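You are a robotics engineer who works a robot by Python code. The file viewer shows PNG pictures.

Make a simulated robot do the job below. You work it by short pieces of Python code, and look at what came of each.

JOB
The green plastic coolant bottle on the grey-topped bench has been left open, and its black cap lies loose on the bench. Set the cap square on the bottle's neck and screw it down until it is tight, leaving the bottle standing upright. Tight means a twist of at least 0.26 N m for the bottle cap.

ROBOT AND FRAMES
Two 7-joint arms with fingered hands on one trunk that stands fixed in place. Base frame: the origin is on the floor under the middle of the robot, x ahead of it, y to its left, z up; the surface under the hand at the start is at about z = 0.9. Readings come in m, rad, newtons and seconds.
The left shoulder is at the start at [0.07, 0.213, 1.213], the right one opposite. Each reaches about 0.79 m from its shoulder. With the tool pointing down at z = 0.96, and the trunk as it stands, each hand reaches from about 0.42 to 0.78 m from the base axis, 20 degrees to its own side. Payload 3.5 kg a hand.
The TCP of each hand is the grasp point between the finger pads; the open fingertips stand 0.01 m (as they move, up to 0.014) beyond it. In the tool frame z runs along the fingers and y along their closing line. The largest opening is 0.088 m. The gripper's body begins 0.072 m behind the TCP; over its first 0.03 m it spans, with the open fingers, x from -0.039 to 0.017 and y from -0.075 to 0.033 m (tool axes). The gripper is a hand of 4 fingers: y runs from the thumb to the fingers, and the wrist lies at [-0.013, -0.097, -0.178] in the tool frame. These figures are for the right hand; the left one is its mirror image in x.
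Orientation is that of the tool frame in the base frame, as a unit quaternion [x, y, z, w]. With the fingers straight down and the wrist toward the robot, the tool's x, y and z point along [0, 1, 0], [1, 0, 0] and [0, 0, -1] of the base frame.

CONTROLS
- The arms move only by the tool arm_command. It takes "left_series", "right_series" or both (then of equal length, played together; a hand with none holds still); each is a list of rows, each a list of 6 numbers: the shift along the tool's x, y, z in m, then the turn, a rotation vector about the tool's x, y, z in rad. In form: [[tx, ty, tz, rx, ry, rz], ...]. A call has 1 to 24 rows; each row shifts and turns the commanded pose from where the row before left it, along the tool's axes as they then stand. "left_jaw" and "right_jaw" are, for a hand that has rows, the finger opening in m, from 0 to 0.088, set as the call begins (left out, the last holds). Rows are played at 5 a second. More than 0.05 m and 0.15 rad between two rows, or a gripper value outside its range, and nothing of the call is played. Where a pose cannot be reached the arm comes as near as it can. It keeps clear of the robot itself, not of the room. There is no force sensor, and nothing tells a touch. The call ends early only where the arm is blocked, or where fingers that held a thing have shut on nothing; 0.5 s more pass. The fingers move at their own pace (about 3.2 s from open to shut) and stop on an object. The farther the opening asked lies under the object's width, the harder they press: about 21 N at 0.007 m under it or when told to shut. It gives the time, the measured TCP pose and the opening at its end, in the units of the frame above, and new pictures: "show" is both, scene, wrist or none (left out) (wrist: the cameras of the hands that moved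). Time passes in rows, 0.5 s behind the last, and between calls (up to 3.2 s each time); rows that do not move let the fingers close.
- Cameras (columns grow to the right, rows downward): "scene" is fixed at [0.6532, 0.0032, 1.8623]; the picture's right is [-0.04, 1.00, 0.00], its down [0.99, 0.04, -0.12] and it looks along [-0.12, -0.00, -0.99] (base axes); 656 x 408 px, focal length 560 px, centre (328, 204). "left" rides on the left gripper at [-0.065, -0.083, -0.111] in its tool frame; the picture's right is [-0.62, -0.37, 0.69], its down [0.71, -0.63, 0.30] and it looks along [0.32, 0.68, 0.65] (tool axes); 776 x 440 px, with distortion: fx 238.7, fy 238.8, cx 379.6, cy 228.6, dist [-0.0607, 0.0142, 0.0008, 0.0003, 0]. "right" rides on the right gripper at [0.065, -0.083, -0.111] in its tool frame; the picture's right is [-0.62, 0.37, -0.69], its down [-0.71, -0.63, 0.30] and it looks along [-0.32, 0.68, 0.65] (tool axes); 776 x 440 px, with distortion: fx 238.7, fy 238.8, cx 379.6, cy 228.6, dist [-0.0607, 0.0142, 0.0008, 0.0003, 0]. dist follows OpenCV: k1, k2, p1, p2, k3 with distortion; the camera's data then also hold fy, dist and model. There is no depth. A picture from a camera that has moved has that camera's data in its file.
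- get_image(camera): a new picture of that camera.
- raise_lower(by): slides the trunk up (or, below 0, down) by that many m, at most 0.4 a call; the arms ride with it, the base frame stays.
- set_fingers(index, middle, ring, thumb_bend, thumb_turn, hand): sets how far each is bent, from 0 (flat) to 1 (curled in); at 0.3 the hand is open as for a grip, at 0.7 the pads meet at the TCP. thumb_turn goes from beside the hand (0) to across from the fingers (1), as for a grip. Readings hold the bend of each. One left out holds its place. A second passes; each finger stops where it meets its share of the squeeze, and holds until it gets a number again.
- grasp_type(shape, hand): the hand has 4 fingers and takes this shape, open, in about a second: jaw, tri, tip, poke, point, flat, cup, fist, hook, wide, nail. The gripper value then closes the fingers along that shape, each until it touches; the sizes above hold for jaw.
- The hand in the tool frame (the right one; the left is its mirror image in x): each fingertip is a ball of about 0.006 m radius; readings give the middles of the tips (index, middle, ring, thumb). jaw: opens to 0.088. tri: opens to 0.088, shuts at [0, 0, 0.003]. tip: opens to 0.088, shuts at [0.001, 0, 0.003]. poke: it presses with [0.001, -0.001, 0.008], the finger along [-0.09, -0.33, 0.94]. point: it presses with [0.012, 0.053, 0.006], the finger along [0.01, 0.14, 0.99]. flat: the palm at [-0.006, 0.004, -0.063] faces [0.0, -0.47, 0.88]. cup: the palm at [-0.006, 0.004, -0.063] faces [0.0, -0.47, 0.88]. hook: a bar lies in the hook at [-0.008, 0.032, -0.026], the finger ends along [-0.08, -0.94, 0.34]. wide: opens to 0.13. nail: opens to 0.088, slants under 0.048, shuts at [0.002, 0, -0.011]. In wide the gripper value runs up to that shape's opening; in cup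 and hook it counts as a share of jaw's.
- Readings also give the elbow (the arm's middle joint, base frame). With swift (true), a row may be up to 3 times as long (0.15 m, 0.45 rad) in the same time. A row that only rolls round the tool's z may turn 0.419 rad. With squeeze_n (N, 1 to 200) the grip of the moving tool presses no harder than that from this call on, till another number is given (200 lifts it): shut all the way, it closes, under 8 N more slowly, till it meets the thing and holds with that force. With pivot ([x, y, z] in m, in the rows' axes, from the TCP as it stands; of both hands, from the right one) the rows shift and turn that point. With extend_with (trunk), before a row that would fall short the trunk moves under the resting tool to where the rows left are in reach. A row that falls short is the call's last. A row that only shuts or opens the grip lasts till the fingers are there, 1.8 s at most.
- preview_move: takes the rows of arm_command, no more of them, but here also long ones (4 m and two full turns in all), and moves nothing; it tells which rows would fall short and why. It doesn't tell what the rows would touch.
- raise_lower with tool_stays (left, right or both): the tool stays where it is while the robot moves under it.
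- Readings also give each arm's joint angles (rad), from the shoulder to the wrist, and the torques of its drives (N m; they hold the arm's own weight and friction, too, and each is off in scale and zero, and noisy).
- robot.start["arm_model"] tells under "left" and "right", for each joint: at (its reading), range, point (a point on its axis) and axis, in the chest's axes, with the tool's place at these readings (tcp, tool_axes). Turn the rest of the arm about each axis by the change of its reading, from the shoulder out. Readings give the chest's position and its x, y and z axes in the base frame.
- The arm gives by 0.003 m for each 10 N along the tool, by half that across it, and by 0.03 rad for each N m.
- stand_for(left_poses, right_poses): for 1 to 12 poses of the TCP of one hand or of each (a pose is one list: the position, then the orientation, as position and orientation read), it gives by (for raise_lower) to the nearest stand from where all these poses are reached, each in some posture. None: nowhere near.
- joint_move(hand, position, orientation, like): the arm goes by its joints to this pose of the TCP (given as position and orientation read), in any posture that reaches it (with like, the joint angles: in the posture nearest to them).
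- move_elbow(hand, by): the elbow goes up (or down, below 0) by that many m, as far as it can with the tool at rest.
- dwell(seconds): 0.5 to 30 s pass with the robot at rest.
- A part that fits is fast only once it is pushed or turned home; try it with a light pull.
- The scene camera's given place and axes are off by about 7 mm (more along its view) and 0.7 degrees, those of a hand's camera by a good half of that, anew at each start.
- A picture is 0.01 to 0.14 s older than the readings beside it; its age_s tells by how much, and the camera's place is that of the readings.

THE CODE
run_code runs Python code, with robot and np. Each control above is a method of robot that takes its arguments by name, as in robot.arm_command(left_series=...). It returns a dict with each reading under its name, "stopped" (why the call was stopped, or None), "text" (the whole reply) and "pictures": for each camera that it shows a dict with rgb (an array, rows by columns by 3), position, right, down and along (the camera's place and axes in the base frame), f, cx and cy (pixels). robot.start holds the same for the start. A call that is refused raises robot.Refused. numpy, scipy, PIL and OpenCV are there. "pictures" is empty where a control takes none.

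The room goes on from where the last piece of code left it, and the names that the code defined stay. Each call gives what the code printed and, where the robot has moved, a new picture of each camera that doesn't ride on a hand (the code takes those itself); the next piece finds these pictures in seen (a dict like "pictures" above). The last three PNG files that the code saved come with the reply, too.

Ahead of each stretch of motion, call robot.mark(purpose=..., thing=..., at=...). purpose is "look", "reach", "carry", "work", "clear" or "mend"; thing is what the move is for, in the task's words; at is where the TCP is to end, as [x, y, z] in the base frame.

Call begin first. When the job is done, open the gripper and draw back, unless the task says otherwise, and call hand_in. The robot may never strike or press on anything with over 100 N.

Request:
begin()

```text
The code runs in /workdir/runs/start0.
time_s: 0.0
left_position: [0.5322, 0.2384, 1.2179]
left_orientation: [0.707, 0.707, 0.001, 0.0]
left_width: 0.0878
left_shape: jaw
left_bend: [0.3, 0.3, 0.3, 0.3, 0.97]
left_fingertips: [[-0.0051, 0.0492, 0.0019], [0.0093, 0.0504, 0.0021], [0.0229, 0.0497, 0.0003], [-0.0003, -0.0496, 0.001]]
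left_joint angles: [2.779, 0.572, 0.635, 1.759, 0.897, -0.349, -0.485]
left_joint torques: [8.64, -3.95, 4.63, -4.83, -0.45, 0.38, 0.11]
left_elbow: [0.1824, 0.3564, 1.4483]
right_position: [0.5011, -0.2448, 1.232]
right_orientation: [0.707, 0.707, -0.001, 0.001]
right_width: 0.0878
right_shape: jaw
right_bend: [0.3, 0.3, 0.3, 0.3, 0.97]
right_fingertips: [[0.0052, 0.0483, 0.0022], [-0.0089, 0.0504, 0.0034], [-0.023, 0.0505, 0.0], [-0.0002, -0.0498, 0.0017]]
right_joint angles: [2.929, 0.564, 0.532, 1.855, 0.843, -0.405, -0.442]
right_joint torques: [7.94, -3.04, 4.12, -4.49, -0.28, 0.49, 0.02]
right_elbow: [0.15, -0.3594, 1.4575]
trunk travel left (down, up): [-0.776, 0.064]
chest position: [0.0027, 0.0007, 1.2125]
chest axes: [[1.0, 0.0, -0.0026], [0.0, 1.0, 0.0], [0.0026, 0.0, 1.0]]
at 0 s; pictures: scene
```

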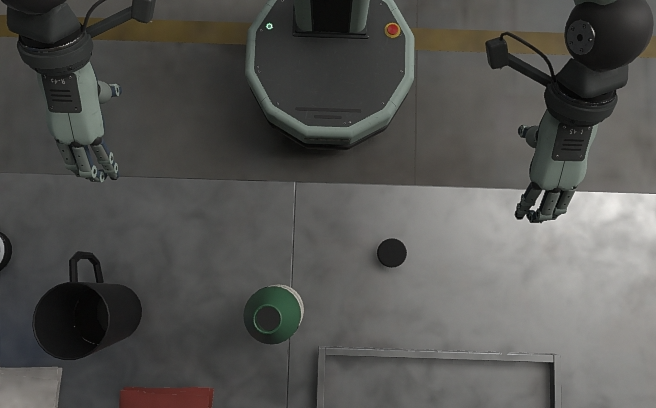

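```python
from PIL import Image
import cv2, json
print(robot.start.keys())
print(robot.start["arm_model"])
P={}
for c in ['scene','left','right']:
    r=robot.get_image(camera=c)
    p=r['pictures'][c]; P[c]=p
    print(c,{k:v for k,v in p.items() if k!='rgb'})
    Image.fromarray(p['rgb']).save(c+'.png')
Image.fromarray(P['scene']['rgb']).crop((210,210,450,380)).resize((1440,1020),Image.BICUBIC).save('scene.png')
```

```text
dict_keys(['stopped', 'text', 'time_s', 'left_position', 'left_orientation', 'left_width', 'left_shape', 'left_bend', 'left_fingertips', 'left_joint angles', 'left_joint torques', 'left_elbow', 'right_position', 'right_orientation', 'right_width', 'right_shape', 'right_bend', 'right_fingertips', 'right_joint angles', 'right_joint torques', 'right_elbow', 'trunk travel left (down, up)', 'chest position', 'chest axes', 'pictures', 'arm_model'])
{'left': {'at': [2.77839, 0.57299, 0.6353, 1.76016, 0.89745, -0.34837, -0.4859], 'range': [[-1.15192, 2.96706], [-0.40143, 2.56563], [-2.56563, 2.56563], [0.03491, 2.51327], [-1.46608, 1.46608], [-2.00713, 2.00713], [-3.00197, 3.00197]], 'point': [[0.0668, 0.1454, 0.0003], [0.0668, 0.2129, 0.0003], [0.0931, 0.2609, 0.0699], [0.1794, 0.3585, 0.2328], [0.3688, 0.24, 0.2262], [0.4273, 0.2516, 0.1854], [0.4606, 0.2516, 0.1416]], 'axis': [[0.0, -1.0, 0.0], [-0.9357, 0.0, 0.3528], [-0.2964, -0.5422, -0.7862], [0.4013, 0.6763, -0.6177], [0.4542, 0.4387, 0.7754], [0.3715, -0.8843, 0.2827], [-0.606, -0.0003, 0.7954]], 'slides': [False, False, False, False, False, False, False], 'tcp': [0.5251, 0.239, 0.0081], 'tool_axes': [[0.0, 1.0, 0.0004], [1.0, 0.0, 0.0053], [0.0053, 0.0004, -1.0]]}, 'right': {'at': [2.92849, 0.56426, 0.5332, 1.85546, 0.84334, -0.40527, -0.44227], 'range': [[-1.15192, 2.96706], [-0.40143, 2.56563],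 [-2.56563, 2.56563], [0.03491, 2.51327], [-1.46608, 1.46608], [-2.00713, 2.00713], [-3.00197, 3.00197]], 'point': [[0.0668, -0.1454, 0.0003], [0.0668, -0.2129, 0.0003], [0.0825, -0.2602, 0.0735], [0.1449, -0.3583, 0.2467], [0.3374, -0.245, 0.2371], [0.3981, -0.2573, 0.1999], [0.4314, -0.2573, 0.1561]], 'axis': [[0.0, -1.0, 0.0], [0.9779, 0.0, -0.209], [0.1766, -0.5348, 0.8263], [-0.4008, 0.7277, 0.5566], [-0.422, 0.3926, -0.8172], [-0.3409, -0.9039, -0.2583], [0.6057, -0.0011, -0.7957]], 'slides': [False, False, False, False, False, False, False], 'tcp': [0.4959, -0.2449, 0.0225], 'tool_axes': [[0.0004, 1.0, -0.001], [1.0, -0.0004, 0.0049], [0.0049, -0.001, -1.0]]}}
scene {'position': array([0.6532, 0.0032, 1.8623]), 'right': array([-0.0398,  0.9992,  0.    ]), 'down': array([ 0.9925,  0.0396, -0.1153]), 'along': array([-0.1152, -0.0046, -0.9933]), 'f': 560.5, 'cx': 328.0, 'cy': 204.0, 'age_s': 0.055}
left {'position': array([0.4477, 0.1743, 1.3282]), 'right': array([-0.3689, -0.6203, -0.6921]), 'down': array([-0.6294,  0.7147, -0.305 ]), 'along': array([ 0.684 ,  0.3231, -0.6541]), 'f': 238.7, 'cx': 379.6, 'cy': 228.6, 'fy': 238.8, 'dist': array([-0.0607,  0.0142,  0.0008,  0.0003,  0.    ]), 'model': 'radial', 'age_s': 0.033}
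right {'position': array([ 0.4197, -0.178 ,  1.3431]), 'right': array([ 0.3676, -0.6201,  0.693 ]), 'down': array([-0.6321, -0.7132, -0.3029]), 'along': array([ 0.6821, -0.3267, -0.6542]), 'f': 238.7, 'cx': 379.6, 'cy': 228.6, 'fy': 238.8, 'dist': array([-0.0607,  0.0142,  0.0008,  0.0003,  0.    ]), 'model': 'radial', 'age_s': 0.049}
at 0 s; pictures: left.png, right.png, scene.png
```

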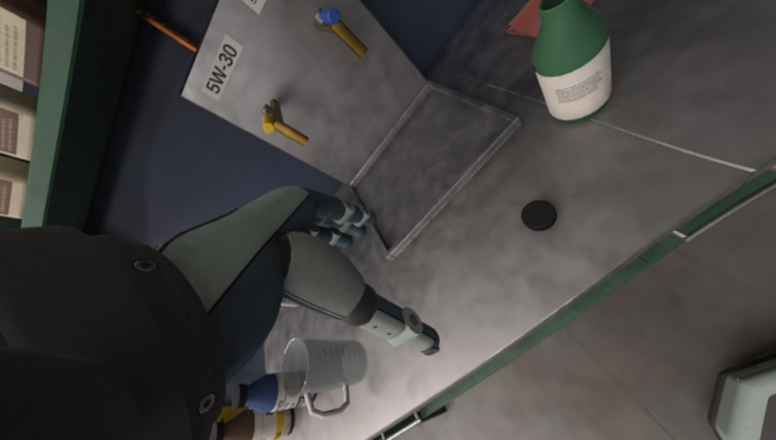

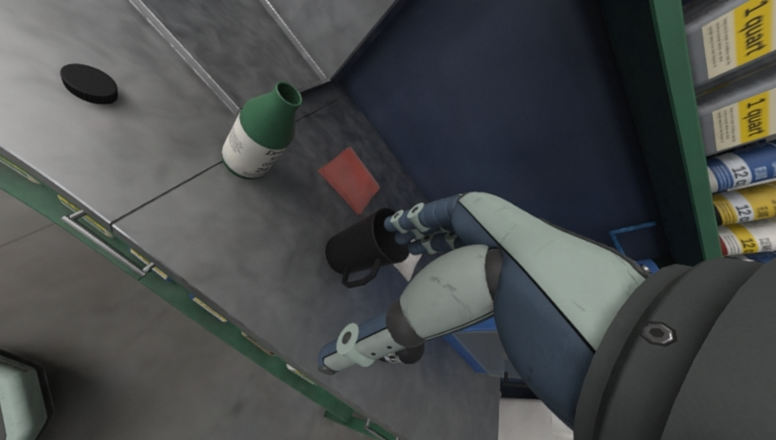

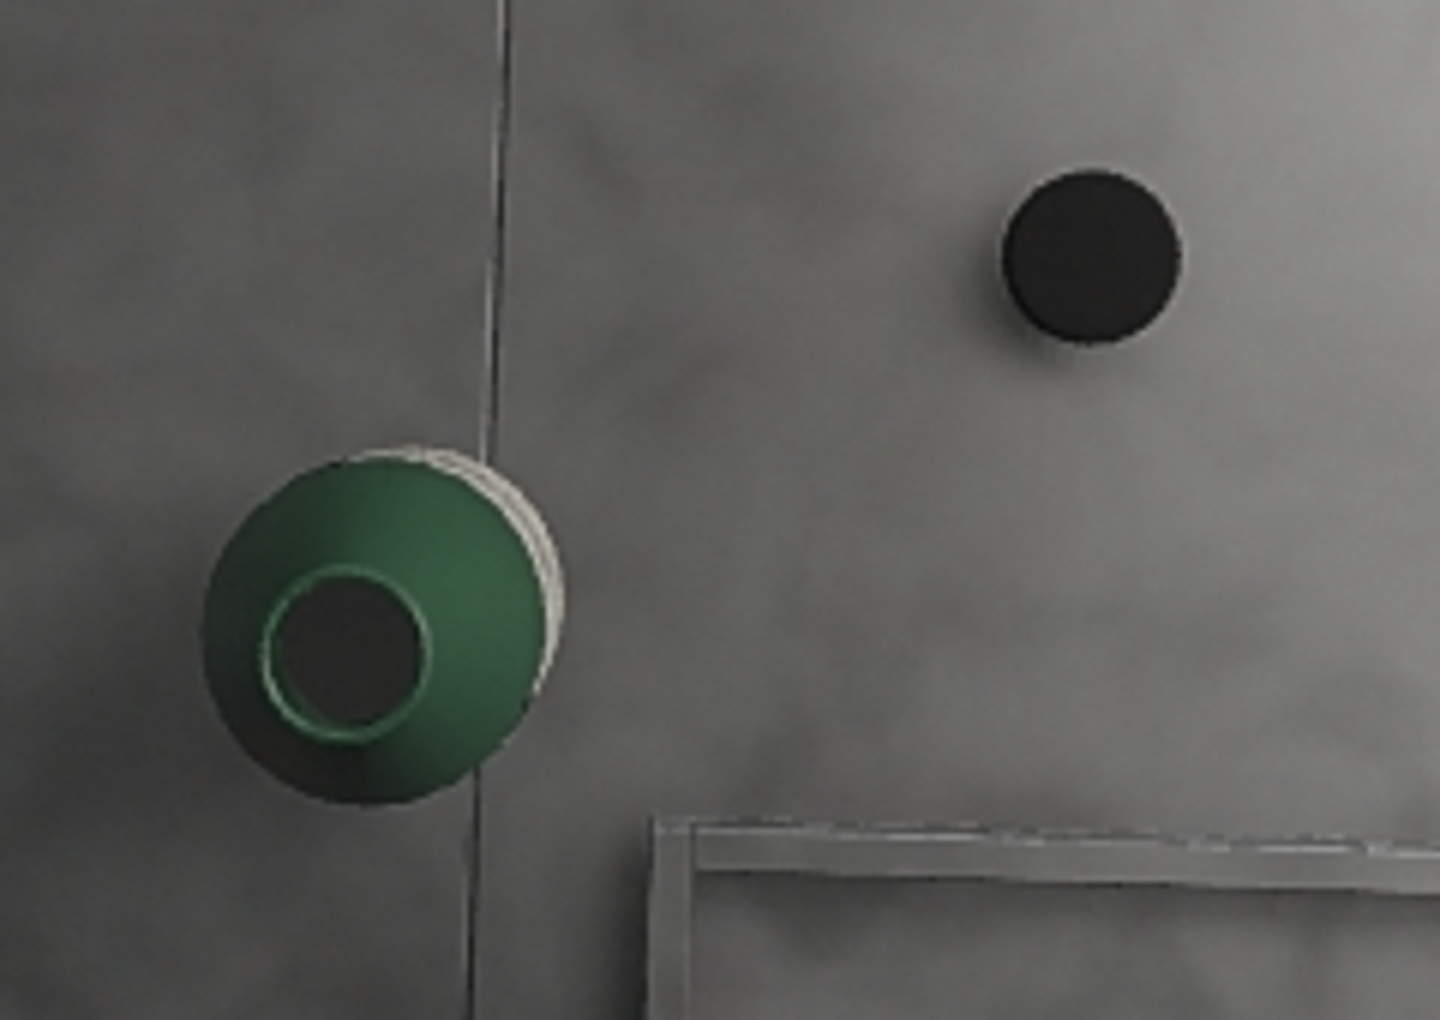

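```python
from scipy.spatial.transform import Rotation as Rot
from scipy.optimize import least_squares
def Kd(p):
    K=np.array([[p['f'],0,p['cx']],[0,p.get('fy',p['f']),p['cy']],[0,0,1.]])
    return K,np.array(p.get('dist',np.zeros(5)),float)
def Rc(p): return np.array([p['right'],p['down'],p['along']],float)
def ray(p,u,v):
    K,d=Kd(p)
    q=cv2.undistortPointsIter(np.array([[[u,v]]],float),K,d,None,None,(3,100,1e-9))[0,0]
    w=Rc(p).T@np.array([q[0],q[1],1.]); return np.array(p['position'],float),w/np.linalg.norm(w)
def proj(p,X):
    X=np.atleast_2d(X); K,d=Kd(p)
    c=(X-p['position'])@Rc(p).T
    return cv2.projectPoints(c,np.zeros(3),np.zeros(3),K,d)[0][:,0]
def onz(p,u,v,z):
    o,w=ray(p,u,v); return o+w*(z-o[2])/w[2]
def tri(obs):
    A=np.zeros((3,3));b=np.zeros(3);rs=[ray(*o) for o in obs]
    for o,w in rs:
        M=np.eye(3)-np.outer(w,w);A+=M;b+=M@o
    X=np.linalg.solve(A,b)
    return X,[np.linalg.norm(np.cross(X-o,w)) for o,w in rs]
def zoom(p,box,s,name,gamma=1.0,pts=None):
    im=np.array(Image.fromarray(p['rgb']).crop(box).resize(((box[2]-box[0])*s,(box[3]-box[1])*s),Image.BICUBIC))
    im=(255*(im/255.)**gamma).astype(np.uint8).copy()
    if pts is not None:
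        for q in pts:
            cv2.circle(im,(int(round((q[0]+.5-box[0])*s)),int(round((q[1]+.5-box[1])*s))),1,(255,0,0),-1)
    if name: Image.fromarray(im).save(name)
    return im
zoom(P['left'],(490,0,650,250),5,'a.png',0.6)
zoom(P['right'],(50,50,320,200),6,'b.png',0.6)
zoom(P['scene'],(230,225,420,355),8,'c.png',0.6)
```

```text
at 0 s; pictures: a.png, b.png, c.png
```

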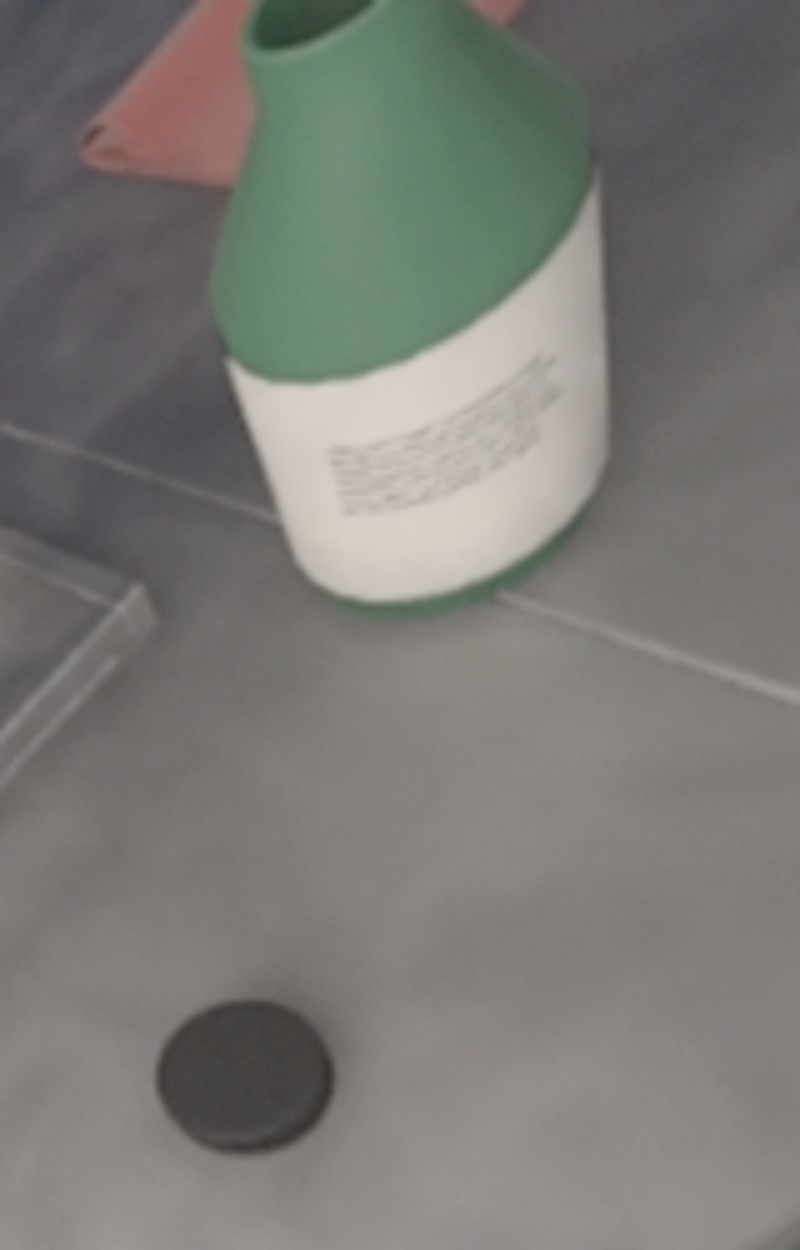

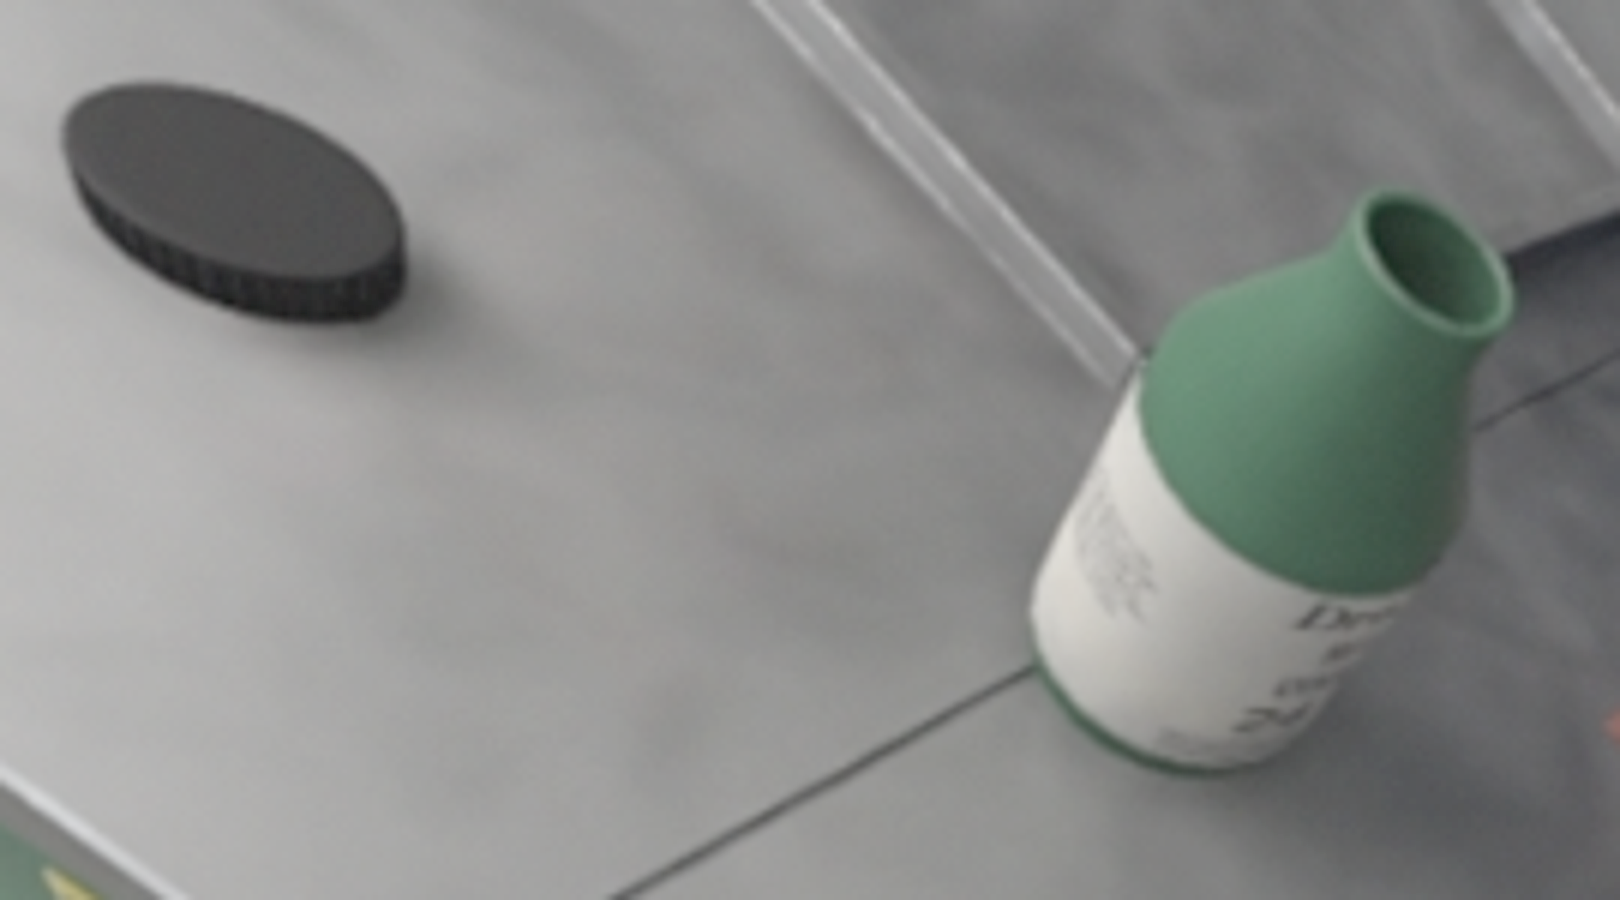

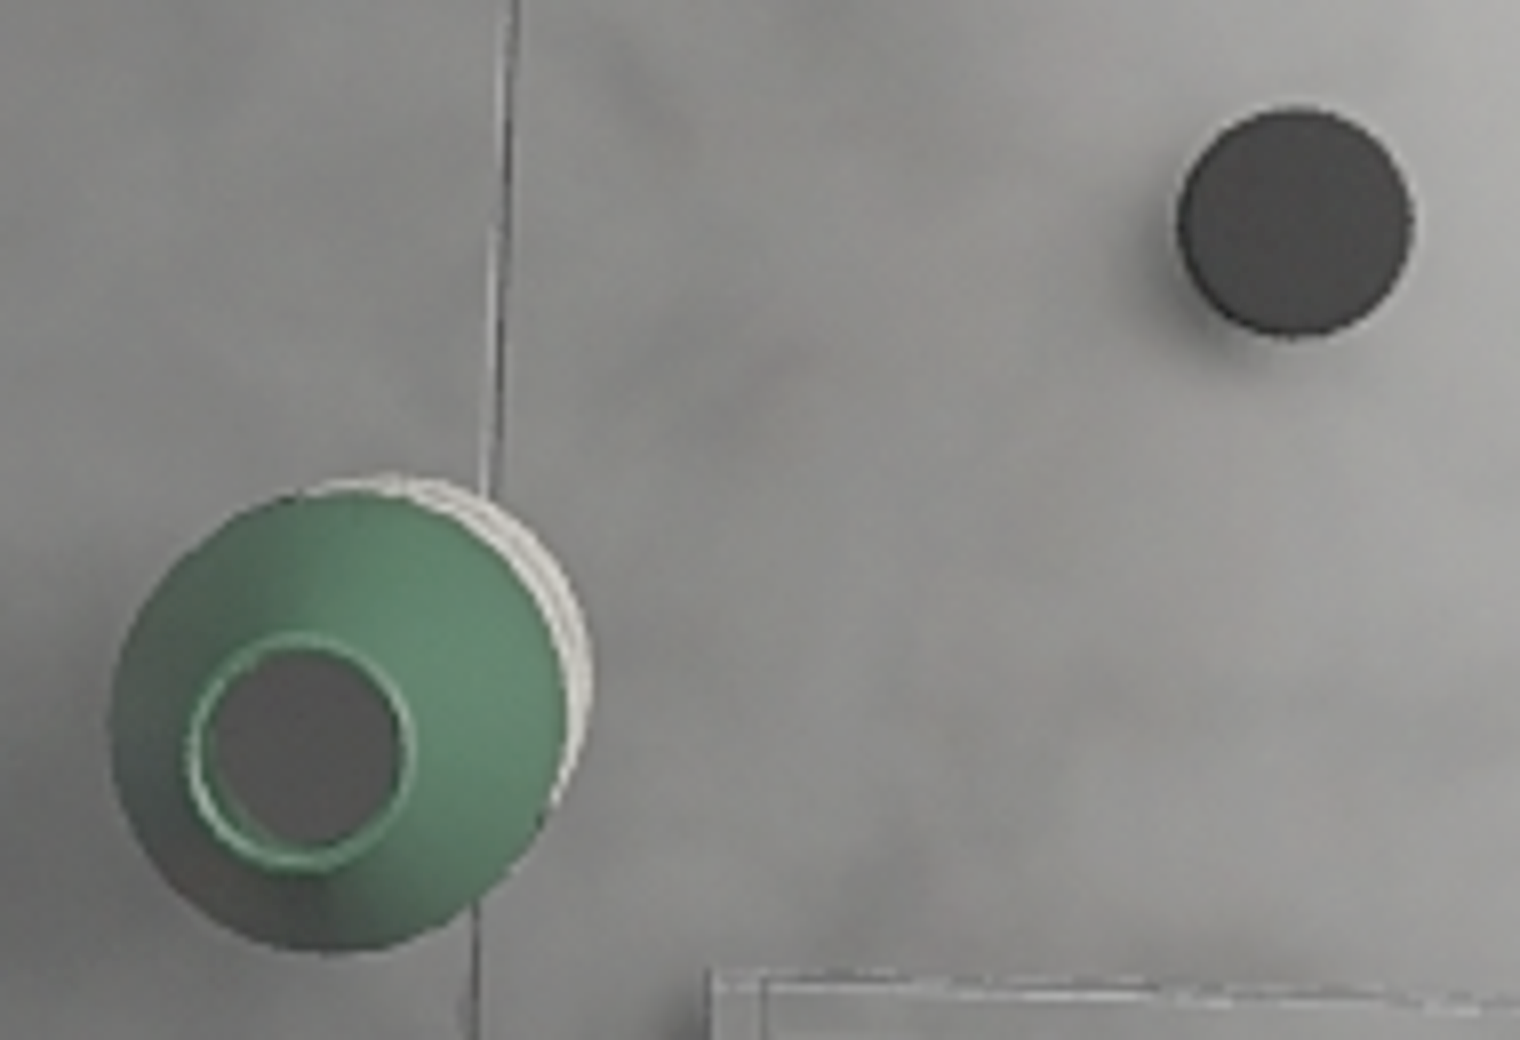

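```python
def zoom(p,box,s,name,gamma=1.0,pts=None):
    im=np.array(Image.fromarray(p['rgb']).crop(box).resize(((box[2]-box[0])*s,(box[3]-box[1])*s),Image.BICUBIC))
    im=(255*(im/255.)**gamma).astype(np.uint8).copy()
    if pts is not None:
        for q in pts:
            if abs(q[0])<5000 and abs(q[1])<5000:
                cv2.circle(im,(int(round((q[0]-box[0])*s)),int(round((q[1]-box[1])*s))),1,(255,0,0),-1)
    if name: Image.fromarray(im).save(name)
    return im
L=lambda x,y:(P['left'],490+x/5,y/5)
Rr=lambda x,y:(P['right'],50+x/6,50+y/6)
S=lambda x,y:(P['scene'],230+x/8,225+y/8)
print('cap',tri([L(243,1070),Rr(236,180),S(1296,222)]))
print('cap LR',tri([L(243,1070),Rr(236,180)]))
print('neck',tri([Rr(1436,263),S(301,752)]))
print('tray corner top',tri([L(140,585),Rr(1140,352),S(712,972)]))
print('seam',tri([(P['left'],755,171),(P['right'],112,223),(P['scene'],296,182.5)]))
for z in [.9,.915]:
    a=onz(*S(1177,222),z);b=onz(*S(1414,222),z);print(z,(a+b)/2,np.linalg.norm(a-b))
for z in [1.05,1.08,1.1]:
    a=onz(*S(186,752),z);b=onz(*S(417,752),z);print(z,(a+b)/2,np.linalg.norm(a-b))
for z in [1.0,1.02]:
    a=onz(*S(110,722),z);b=onz(*S(567,722),z);print(z,(a+b)/2,np.linalg.norm(a-b))
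```

```text
cap (array([0.61922831, 0.1169083 , 0.92025057]), [np.float64(0.004300928252799566), np.float64(0.005996568821370281), np.float64(0.00804034885779817)])
cap LR (array([0.61768582, 0.12104485, 0.92136137]), [np.float64(0.003014798668346235), np.float64(0.0030147986683462602)])
neck (array([ 0.72156734, -0.07214972,  1.09564311]), [np.float64(0.003457775517435617), np.float64(0.0034577755174357364)])
tray corner top (array([0.77553952, 0.00301294, 0.93388842]), [np.float64(0.0029463045634799947), np.float64(0.007584679400633167), np.float64(0.009794482530624178)])
seam (array([ 0.50340947, -0.05197611,  0.89559083]), [np.float64(0.0030447913873137902), np.float64(0.00652681467719182), np.float64(0.0069236479410615115)])
0.9 [0.62114999 0.11141157 0.9       ] 0.05069286408840652
0.915 [0.62164958 0.10972481 0.915     ] 0.049902681233448536
1.05 [ 0.7272589  -0.07986569  1.05      ] 0.04114879309697503
1.08 [ 0.72452374 -0.0767979   1.08      ] 0.03962907896068393
1.1 [ 0.72270031 -0.0747527   1.1       ] 0.03861593620315656
1.0 [ 0.72596378 -0.07827405  1.        ] 0.08648341146377313
1.02 [ 0.72427612 -0.07638436  1.02      ] 0.08447753389300254
at 0 s; pictures: none, as the robot has not moved
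```

```python
AM=robot.start['arm_model']
def fk(h,q,chest=None,allp=False):
    m=AM[h]; R=np.eye(3); t=np.zeros(3); pts=[]
    for i in range(7):
        a=np.array(m['axis'][i]);a/=np.linalg.norm(a);p=np.array(m['point'][i])
        pts.append((R@p+t,R@a))
        Ri=Rot.from_rotvec(a*(q[i]-m['at'][i])).as_matrix()
        t=R@(p-Ri@p)+t; R=R@Ri
    c=np.array(robot.start['chest position']) if chest is None else np.array(chest)
    C=np.array(robot.start['chest axes']).T
    pos=c+C@(R@np.array(m['tcp'])+t); Rt=C@R@np.array(m['tool_axes']).T
    if allp: return pos,Rt,[(c+C@p,C@a) for p,a in pts]
    return pos,Rt
print(fk('left',AM['left']['at']))
R0=np.array([[0,1,0],[1,0,0],[0,0,-1.]]).T
def Rdown(yaw): return Rot.from_euler('z',yaw,degrees=True).as_matrix()@R0
def Rside(a):
    z=np.array([np.cos(np.radians(a)),np.sin(np.radians(a)),0]);x=np.array([0,0,1.]);return np.array([x,np.cross(z,x),z]).T
def pose(p,R): return list(map(float,p))+list(map(float,Rot.from_matrix(R).as_quat()))
def rel(p0,Ra,p1,Rb): return list(map(float,Ra.T@(np.array(p1)-p0)))+list(map(float,Rot.from_matrix(Ra.T@Rb).as_rotvec()))
st=robot.start
pl=np.array(st['left_position']);Rl=Rot.from_quat(st['left_orientation']).as_matrix()
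pr=np.array(st['right_position']);Rrr=Rot.from_quat(st['right_orientation']).as_matrix()
for xy in [(0.722,-0.074),(0.68,-0.05),(0.62,0.0),(0.58,0.03),(0.58,0.1)]:
    for sg in (1,-1):
        rows=[rel(pl,Rl,[*xy,1.10],Rdown(-30))]+[[0,0,0,0,0,sg*np.radians(15)]]*12
        r=robot.preview_move(left_series=rows)
        print(xy,sg,r['text'][:600])
```

```text
(array([0.52782106, 0.2397    , 1.21923474]), array([[ 1.04000000e-06,  1.00001378e+00,  2.70000000e-03],
       [ 1.00000000e+00,  0.00000000e+00,  4.00000000e-04],
       [ 4.00000000e-04,  2.70000000e-03, -1.00001378e+00]]))
(0.722, -0.074) 1 left hand would fall short: row 1, 2, 3, 4, 5, 6, 7, 8, 9, 10, 11, 12, 13 (row 1: the arm is stretched; short by 0.035 m and 0.052 rad; no clear posture reaches the last pose from here; with extend_with the robot looks for a place from which the rows are in reach)
left fingertips at the last pose, as now bent (base frame): [[0.68, -0.045, 1.099], [0.672, -0.056, 1.098], [0.665, -0.068, 1.101], [0.763, -0.099, 1.1]]
(0.722, -0.074) -1 left hand would fall short: row 1, 2, 3, 4, 5, 6, 7, 8, 9, 10, 11, 12, 13 (row 1: the arm is stretched; short by 0.035 m and 0.052 rad; no clear posture reaches the last pose from here; with extend_with the robot looks for a place from which the rows are in reach)
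left fingertips at the last pose, as now bent (base frame): [[0.68, -0.045, 1.099], [0.672, -0.056, 1.098], [0.665, -0.068, 1.101], [0.763, -0.099, 1.1]]
(0.68, -0.05) 1 left hand would fall short: row 3, 4, 5, 6, 7, 8, 9, 10, 11, 12, 13 (row 3: the arm is stretched; short by 0.002 m and 0.07 rad; no clear posture reaches the last pose from here; with extend_with the robot looks for a place from which the rows are in reach)
left fingertips at the last pose, as now bent (base frame): [[0.638, -0.021, 1.099], [0.63, -0.032, 1.098], [0.623, -0.044, 1.101], [0.721, -0.075, 1.1]]
(0.68, -0.05) -1 left hand would fall short: row 3, 4, 5, 6, 7, 8, 9, 10, 11, 12, 13 (row 3: the arm would meet the robot's body; short by 0.0 m and 0.122 rad; no clear posture reaches the last pose from here; with extend_with the robot looks for a place from which the rows are in reach)
left fingertips at the last pose, as now bent (base frame): [[0.638, -0.021, 1.099], [0.63, -0.032, 1.098], [0.623, -0.044, 1.101], [0.721, -0.075, 1.1]]
(0.62, 0.0) 1 left hand would fall short: row 6, 7, 8, 9, 10, 11, 12, 13 (row 6: the arm is stretched; short by 0.0 m and 0.105 rad; no clear posture reaches the last pose from here; with extend_with the robot looks for a place from which the rows are in reach)
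left fingertips at the last pose, as now bent (base frame): [[0.578, 0.029, 1.099], [0.57, 0.018, 1.098], [0.563, 0.006, 1.101], [0.661, -0.025, 1.1]]
(0.62, 0.0) -1 left hand would fall short: row 6, 7, 8, 9, 10, 11, 12, 13 (row 6: the arm would meet the robot's body; short by 0.0 m and 0.314 rad; no clear posture reaches the last pose from here; with extend_with the robot looks for a place from which the rows are in reach)
left fingertips at the last pose, as now bent (base frame): [[0.578, 0.029, 1.099], [0.57, 0.018, 1.098], [0.563, 0.006, 1.101], [0.661, -0.025, 1.1]]
(0.58, 0.03) 1 left hand would fall short: row 8, 9, 10, 11, 12, 13 (row 8: the arm is stretched; short by 0.001 m and 0.122 rad; no clear posture reaches the last pose from here; it does with the tool turned by [-0.262, -0.454, 0.0] rad about the base axes; with extend_with the robot looks for a place from which the rows are in reach)
left fingertips at the last pose, as now bent (base frame): [[0.538, 0.059, 1.099], [0.53, 0.048, 1.098], [0.523, 0.036, 1.101], [0.621, 0.005, 1.1]]
(0.58, 0.03) -1 left hand would fall short: row 7, 8, 9, 10, 11, 12, 13 (row 7: the arm would meet the robot's body; short by 0.001 m and 0.297 rad; no clear posture reaches the last pose from here; it does with the tool turned by [-0.262, -0.454, 0.0] rad about the base axes; with extend_with the robot looks for a place from which the rows are in reach)
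left fingertips at the last pose, as now bent (base frame): [[0.538, 0.059, 1.099], [0.53, 0.048, 1.098], [0.523, 0.036, 1.101], [0.621, 0.005, 1.1]]
(0.58, 0.1) 1 left hand would fall short: row 9, 10, 11, 12, 13 (row 9: the arm is stretched; short by 0.001 m and 0.262 rad; no clear posture reaches the last pose from here; it does with the tool turned by [-0.262, -0.454, 0.0] rad about the base axes; with extend_with the robot looks for a place from which the rows are in reach)
left fingertips at the last pose, as now bent (base frame): [[0.538, 0.129, 1.099], [0.53, 0.118, 1.098], [0.523, 0.106, 1.101], [0.621, 0.075, 1.1]]
(0.58, 0.1) -1 left hand would fall short: row 8, 9, 10, 11, 12, 13 (row 8: the arm would meet the robot's body; short by 0.0 m and 0.175 rad; no clear posture reaches the last pose from here; it does with the tool turned by [-0.262, -0.454, 0.0] rad about the base axes; with extend_with the robot looks for a place from which the rows are in reach)
left fingertips at the last pose, as now bent (base frame): [[0.538, 0.129, 1.099], [0.53, 0.118, 1.098], [0.523, 0.106, 1.101], [0.621, 0.075, 1.1]]
at 0 s; pictures: scene
```

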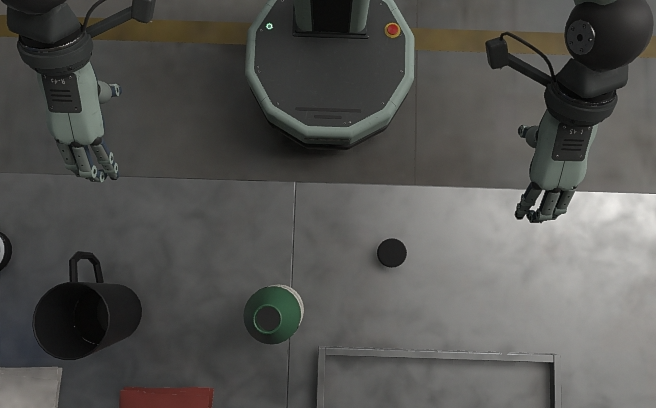

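```python
for a,b in [(35,35),(50,50),(50,70),(60,60),(65,80),(80,90)]:
    Rg=Rside(a); g=np.array([0.722,-0.074,0.985])+0.008*Rg[:,2]; pre=g-0.09*Rg[:,2]
    Rw=Rside(b); w=np.array([0.58,0.04,0.985])+0.008*Rw[:,2]
    rows=[rel(pr,Rrr,pre,Rg),rel(pre,Rg,g,Rg),rel(g,Rg,w,Rw)]
    r=robot.preview_move(right_series=rows); print(a,b,r['text'])
print(r.keys())
for yaw in [0,20,40]:
    r=robot.preview_move(left_series=[rel(pl,Rl,[.62,.113,.915],Rdown(yaw))]); print(yaw,r['text'])
def ik(h,p,R,q0):
    rg=np.array(AM[h]['range'])
    def f(q):
        a,b=fk(h,q); return np.r_[(a-p)*10,Rot.from_matrix(b.T@R).as_rotvec(),0.003*(q-q0)]
    s=least_squares(f,np.clip(q0,rg[:,0]+.01,rg[:,1]-.01),bounds=(rg[:,0],rg[:,1])); return s.x,np.linalg.norm(s.fun[:6])
```

```text
35 35 every row is in reach
right fingertips at the last pose, as now bent (base frame): [[0.616, 0.006, 0.991], [0.618, 0.006, 0.977], [0.615, 0.004, 0.963], [0.559, 0.086, 0.987]]
50 50 every row is in reach
right fingertips at the last pose, as now bent (base frame): [[0.624, 0.017, 0.991], [0.626, 0.017, 0.977], [0.624, 0.014, 0.963], [0.548, 0.079, 0.987]]
50 70 every row is in reach
right fingertips at the last pose, as now bent (base frame): [[0.63, 0.033, 0.991], [0.631, 0.034, 0.977], [0.63, 0.031, 0.963], [0.536, 0.066, 0.986]]
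60 60 every row is in reach
right fingertips at the last pose, as now bent (base frame): [[0.628, 0.024, 0.991], [0.629, 0.025, 0.977], [0.627, 0.022, 0.963], [0.541, 0.073, 0.987]]
65 80 every row is in reach
right fingertips at the last pose, as now bent (base frame): [[0.63, 0.042, 0.992], [0.631, 0.042, 0.978], [0.631, 0.04, 0.964], [0.532, 0.058, 0.986]]
80 90 every row is in reach
right fingertips at the last pose, as now bent (base frame): [[0.629, 0.05, 0.992], [0.63, 0.051, 0.978], [0.63, 0.048, 0.964], [0.53, 0.049, 0.986]]
dict_keys(['stopped', 'text', 'every row is in reach', 'right fingertips at the last pose, as now bent (base frame)', 'pictures'])
0 every row is in reach
left fingertips at the last pose, as now bent (base frame): [[0.667, 0.108, 0.914], [0.668, 0.122, 0.913], [0.668, 0.136, 0.916], [0.568, 0.113, 0.915]]
20 every row is in reach
left fingertips at the last pose, as now bent (base frame): [[0.666, 0.125, 0.914], [0.662, 0.139, 0.913], [0.657, 0.152, 0.916], [0.571, 0.096, 0.915]]
40 every row is in reach
left fingertips at the last pose, as now bent (base frame): [[0.659, 0.141, 0.914], [0.65, 0.152, 0.913], [0.641, 0.163, 0.916], [0.58, 0.081, 0.915]]
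at 0 s; pictures: scene
```

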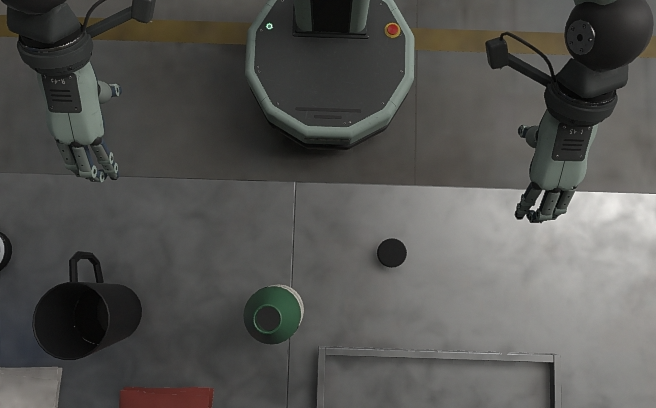

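```python
CMD={'left':(pl.copy(),Rl.copy()),'right':(pr.copy(),Rrr.copy())}
LOG=[];PICS=[dict(P)]
def meas(r,h): return np.array(r[h+'_position']),Rot.from_quat(r[h+'_orientation']).as_matrix()
def slerp(Ra,Rb,s): return Ra@Rot.from_rotvec(s*Rot.from_matrix(Ra.T@Rb).as_rotvec()).as_matrix()
def ease(n,ramp=0.25):
    t=(np.arange(n)+.5)/n; v=np.minimum(1,np.minimum(t,1-t)/ramp); return np.cumsum(v)/v.sum()
def bez(cp,s):
    c=[np.array(x,float) for x in cp]
    while len(c)>1: c=[(1-s)*a+s*b for a,b in zip(c[:-1],c[1:])]
    return c[0]
def path(h,p1,R1,n,via=(),ramp=0.25):
    p0,Ra=CMD[h]; cp=[p0,*via,p1]
    u=np.linspace(0,1,201); pts=np.array([bez(cp,s) for s in u]); d=np.r_[0,np.cumsum(np.linalg.norm(np.diff(pts,axis=0),axis=1))]+1e-9*u
    return [(bez(cp,np.interp(s*d[-1],d,u)),slerp(Ra,R1,s)) for s in ease(n,ramp)]
def rows_of(h,ps):
    p0,Ra=CMD[h]; out=[]
    for p,R in ps: out.append(rel(p0,Ra,p,R)); p0,Ra=np.array(p),R
    return out
def report(r):
    print('t',r.get('time_s'),'stopped',r['stopped'],'chest',r.get('chest position'))
    for h in ('left','right'):
        p,R=meas(r,h)
        print(h,p,'err mm',np.round((p-CMD[h][0])*1000,1),'rot err(base)',np.round(Rot.from_matrix(R@CMD[h][1].T).as_rotvec(),4),'w',r[h+'_width'],'bend',r[h+'_bend'])
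        print('   tips',r[h+'_fingertips']); print('   q',r[h+'_joint angles'],'tau',r[h+'_joint torques'],'elbow',r[h+'_elbow'])
def go(left=None,right=None,**kw):
    a={}
    if left: a['left_series']=rows_of('left',left)
    if right: a['right_series']=rows_of('right',right)
    r=robot.arm_command(**a,**kw)
    if left: CMD['left']=(np.array(left[-1][0]),left[-1][1])
    if right: CMD['right']=(np.array(right[-1][0]),right[-1][1])
    LOG.append(r); report(r)
    if r['stopped']: print(r['text'])
    return r
def snap():
    D={c:robot.get_image(camera=c)['pictures'][c] for c in ['scene','left','right']}
    PICS.append(D)
    for c in ('left','right'): zoom(D[c],(0,0,776,440),2,c+'.png',0.7)
    return D
Rg=Rside(55); B=np.array([0.722,-0.074,0.985])
pre=B-0.085*Rg[:,2]+[0,0,0.005]
pR=path('right',pre,Rg,17,via=[pre-0.10*Rg[:,2]+[0,0,0.03]],ramp=0.15)
pL=path('left',[0.619,0.115,0.975],Rdown(40),17,via=[[0.619,0.115,1.12]],ramp=0.15)
print(np.linalg.norm(np.array(rows_of('right',pR))[:,3:],axis=1).max())
pv=robot.preview_move(left_series=rows_of('left',pL),right_series=rows_of('right',pR));print(pv['text'])
if 'every row is in reach' in pv['text'] and np.linalg.norm(np.array(rows_of('right',pR))[:,3:],axis=1).max()<0.15:
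    robot.mark(purpose='reach',thing='black cap',at=[0.619,0.115,0.915])
    robot.grasp_type(shape='tri',hand='left')
    robot.mark(purpose='reach',thing='green coolant bottle',at=[0.726,-0.068,0.985])
    robot.grasp_type(shape='wide',hand='right')
    robot.mark(purpose='reach',thing='black cap and green coolant bottle',at=[0.619,0.115,0.915])
    r=go(pL,pR,left_jaw=0.07)
    D=snap()
```

```text
0.11452135540980621
every row is in reach
left fingertips at the last pose, as now bent (base frame): [[0.658, 0.143, 0.973], [0.649, 0.154, 0.972], [0.64, 0.165, 0.975], [0.578, 0.083, 0.974]]
right fingertips at the last pose, as now bent (base frame): [[0.715, -0.17, 0.996], [0.716, -0.17, 0.982], [0.714, -0.172, 0.968], [0.633, -0.114, 0.991]]
t 6.5 stopped None chest [0.0033, -0.0007, 1.2119]
left [0.616  0.1165 0.9756] err mm [-3.   1.5  0.6] rot err(base) [ 0.0027  0.001  -0.0028] w 0.0741 bend [0.36, 0.38, 0.95, 0.38, 0.98]
   tips [[-0.0068, 0.0387, 0.0048], [0.0072, 0.0407, 0.0034], [0.0214, -0.0059, -0.0477], [0.0, -0.041, 0.0027]]
   q [2.011, -0.099, 0.651, 1.244, 1.065, -0.119, 0.428] tau [14.18, 1.75, 2.47, -4.11, 0.19, 0.49, 0.09] elbow [0.3454, 0.1678, 1.3168]
right [ 0.6752 -0.1422  0.9898] err mm [ 2.   1.4 -0.2] rot err(base) [ 0.0006  0.0019 -0.0004] w 0.1296 bend [0.13, 0.15, 0.12, 0.0, 1.0]
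   tips [[0.0052, 0.0709, -0.0123], [-0.0094, 0.0705, -0.0113], [-0.0227, 0.0707, -0.014], [-0.0005, -0.0707, -0.0135]]
   q [1.36, 0.632, 0.883, 1.351, -0.833, 0.464, -0.012] tau [13.89, 1.98, 5.22, -0.89, -1.24, 0.03, -0.01] elbow [0.3137, -0.3678, 1.1437]
at 6 s; pictures: scene, left.png, right.png
```

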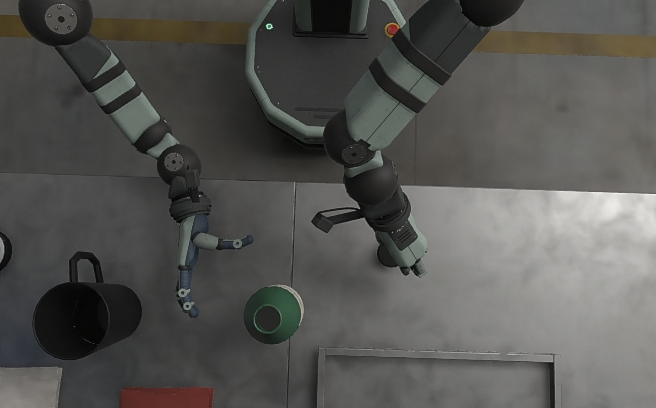

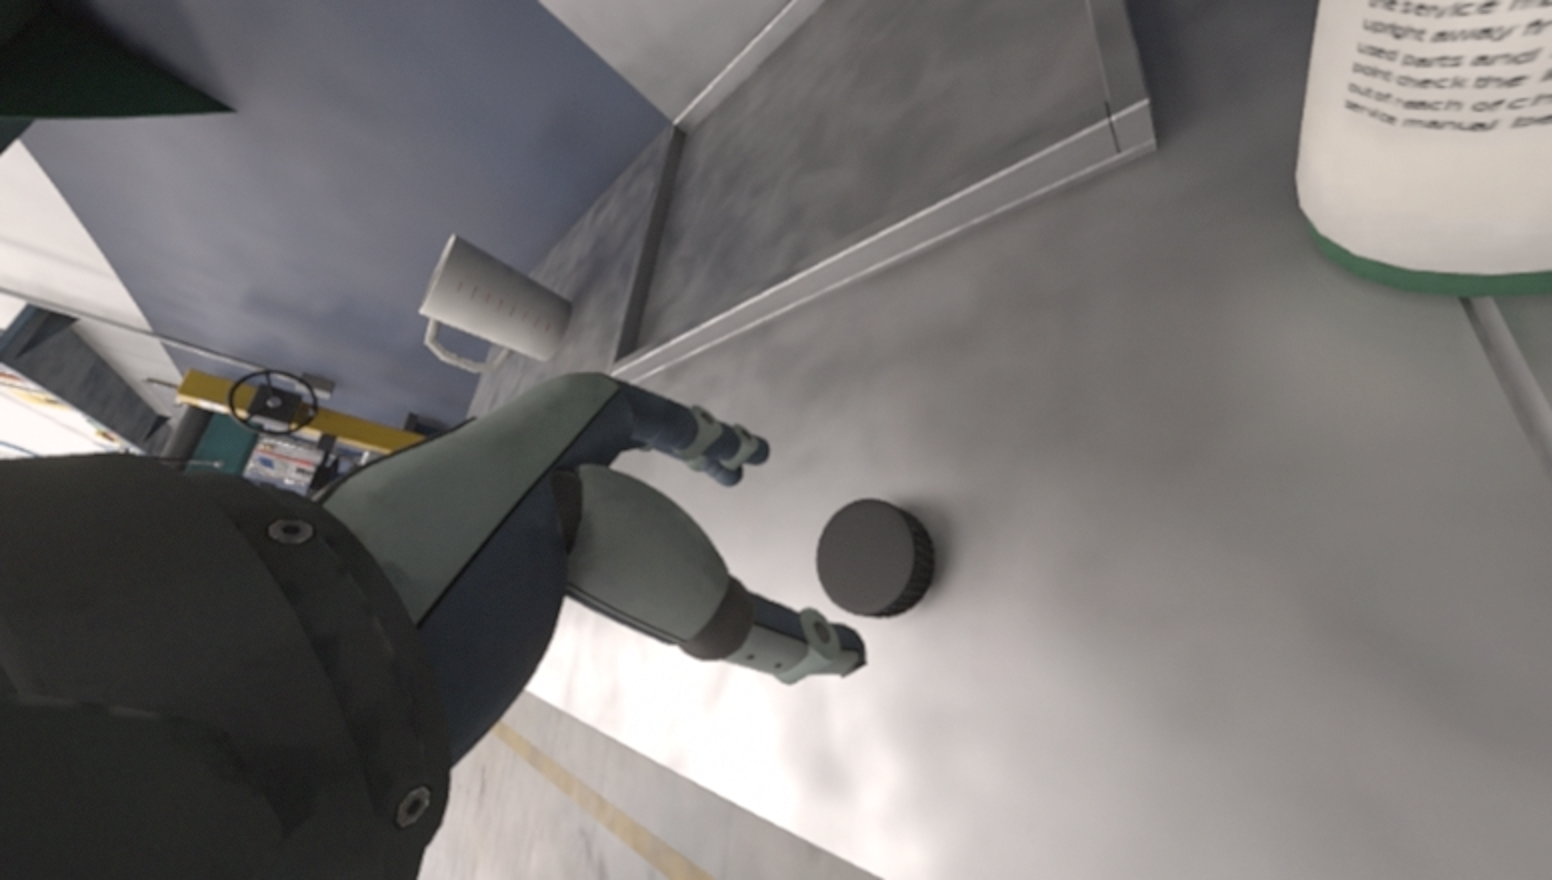

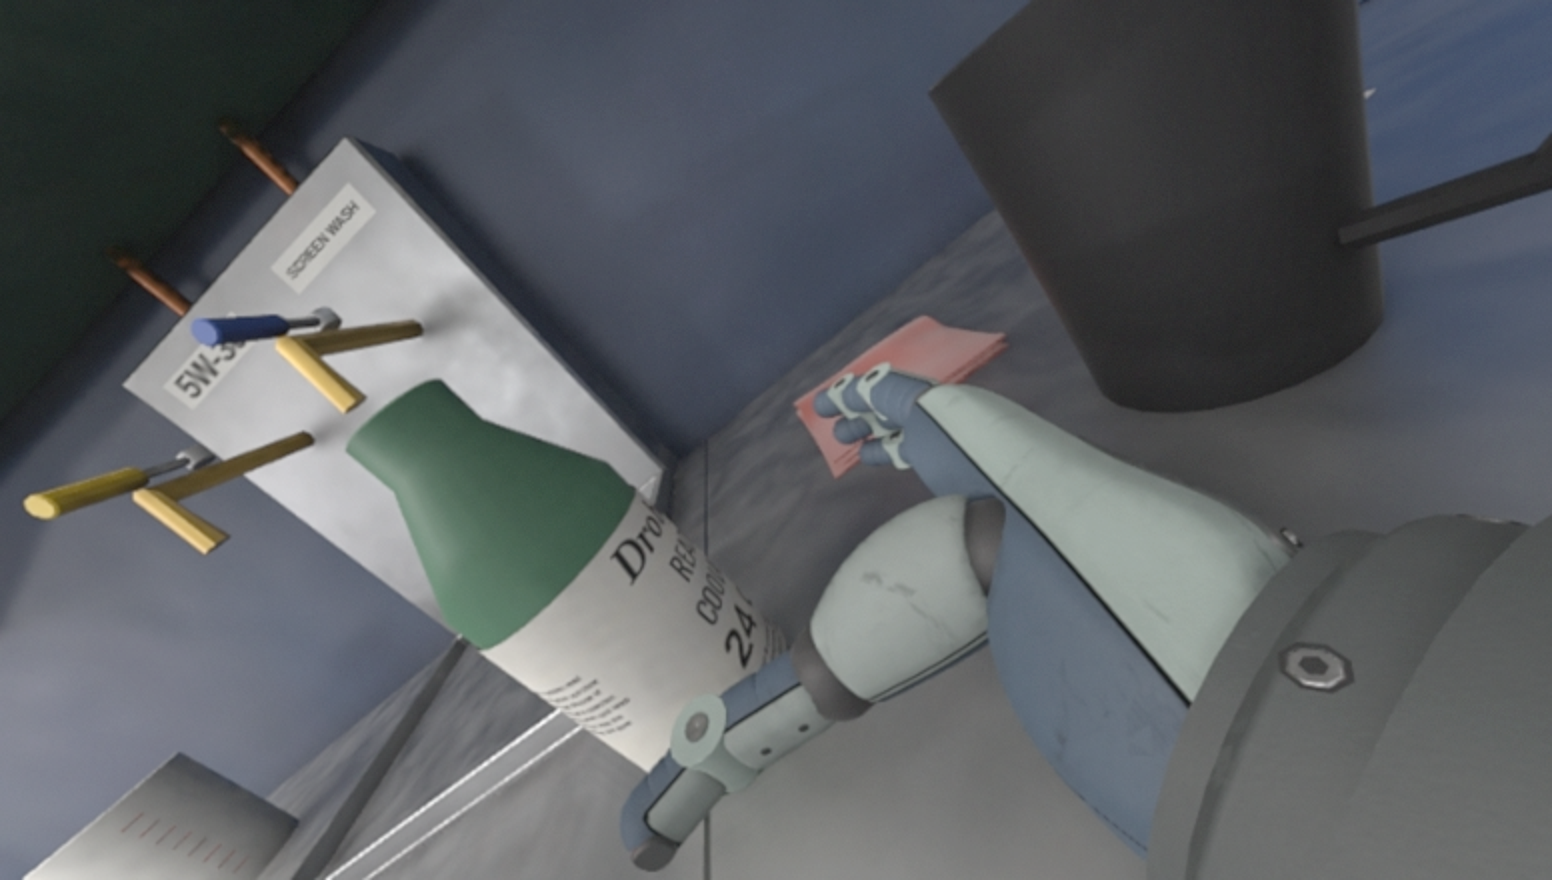

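```python
def tips(r,h):
    p,R=meas(r,h); return p+np.array(r[h+'_fingertips'])@R.T
def circ(c,rad,n=60,R=np.eye(3)):
    a=np.linspace(0,2*np.pi,n,endpoint=False); return np.array(c)+rad*np.c_[np.cos(a),np.sin(a),0*a]@R.T
def ball(p,c,rad=0.006,n=30):
    w=c-p['position'];w/=np.linalg.norm(w);u=np.cross(w,[1,0,0]);u/=np.linalg.norm(u)
    return circ(c,rad,n,np.array([u,np.cross(w,u),w]).T)
D=PICS[1]
pts=np.vstack([ball(D['left'],t) for t in tips(r,'left')]+[circ([.619,.115,.915],.025),circ([.619,.115,.9],.025)])
zoom(D['left'],(330,190,490,350),7,'a.png',0.6,proj(D['left'],pts))
pts=np.vstack([ball(D['right'],t) for t in tips(r,'right')]+[circ([.722,-.074,1.095],.0195),circ([.722,-.074,1.02],.042)])
zoom(D['right'],(160,170,470,440),4,'b.png',0.6,proj(D['right'],pts))
pts=np.vstack([ball(D['scene'],t,n=12) for h in ('left','right') for t in tips(r,h)])
zoom(D['scene'],(170,220,440,350),6,'c.png',0.6,proj(D['scene'],pts))
```

```text
at 6 s; pictures: a.png, b.png, c.png
```

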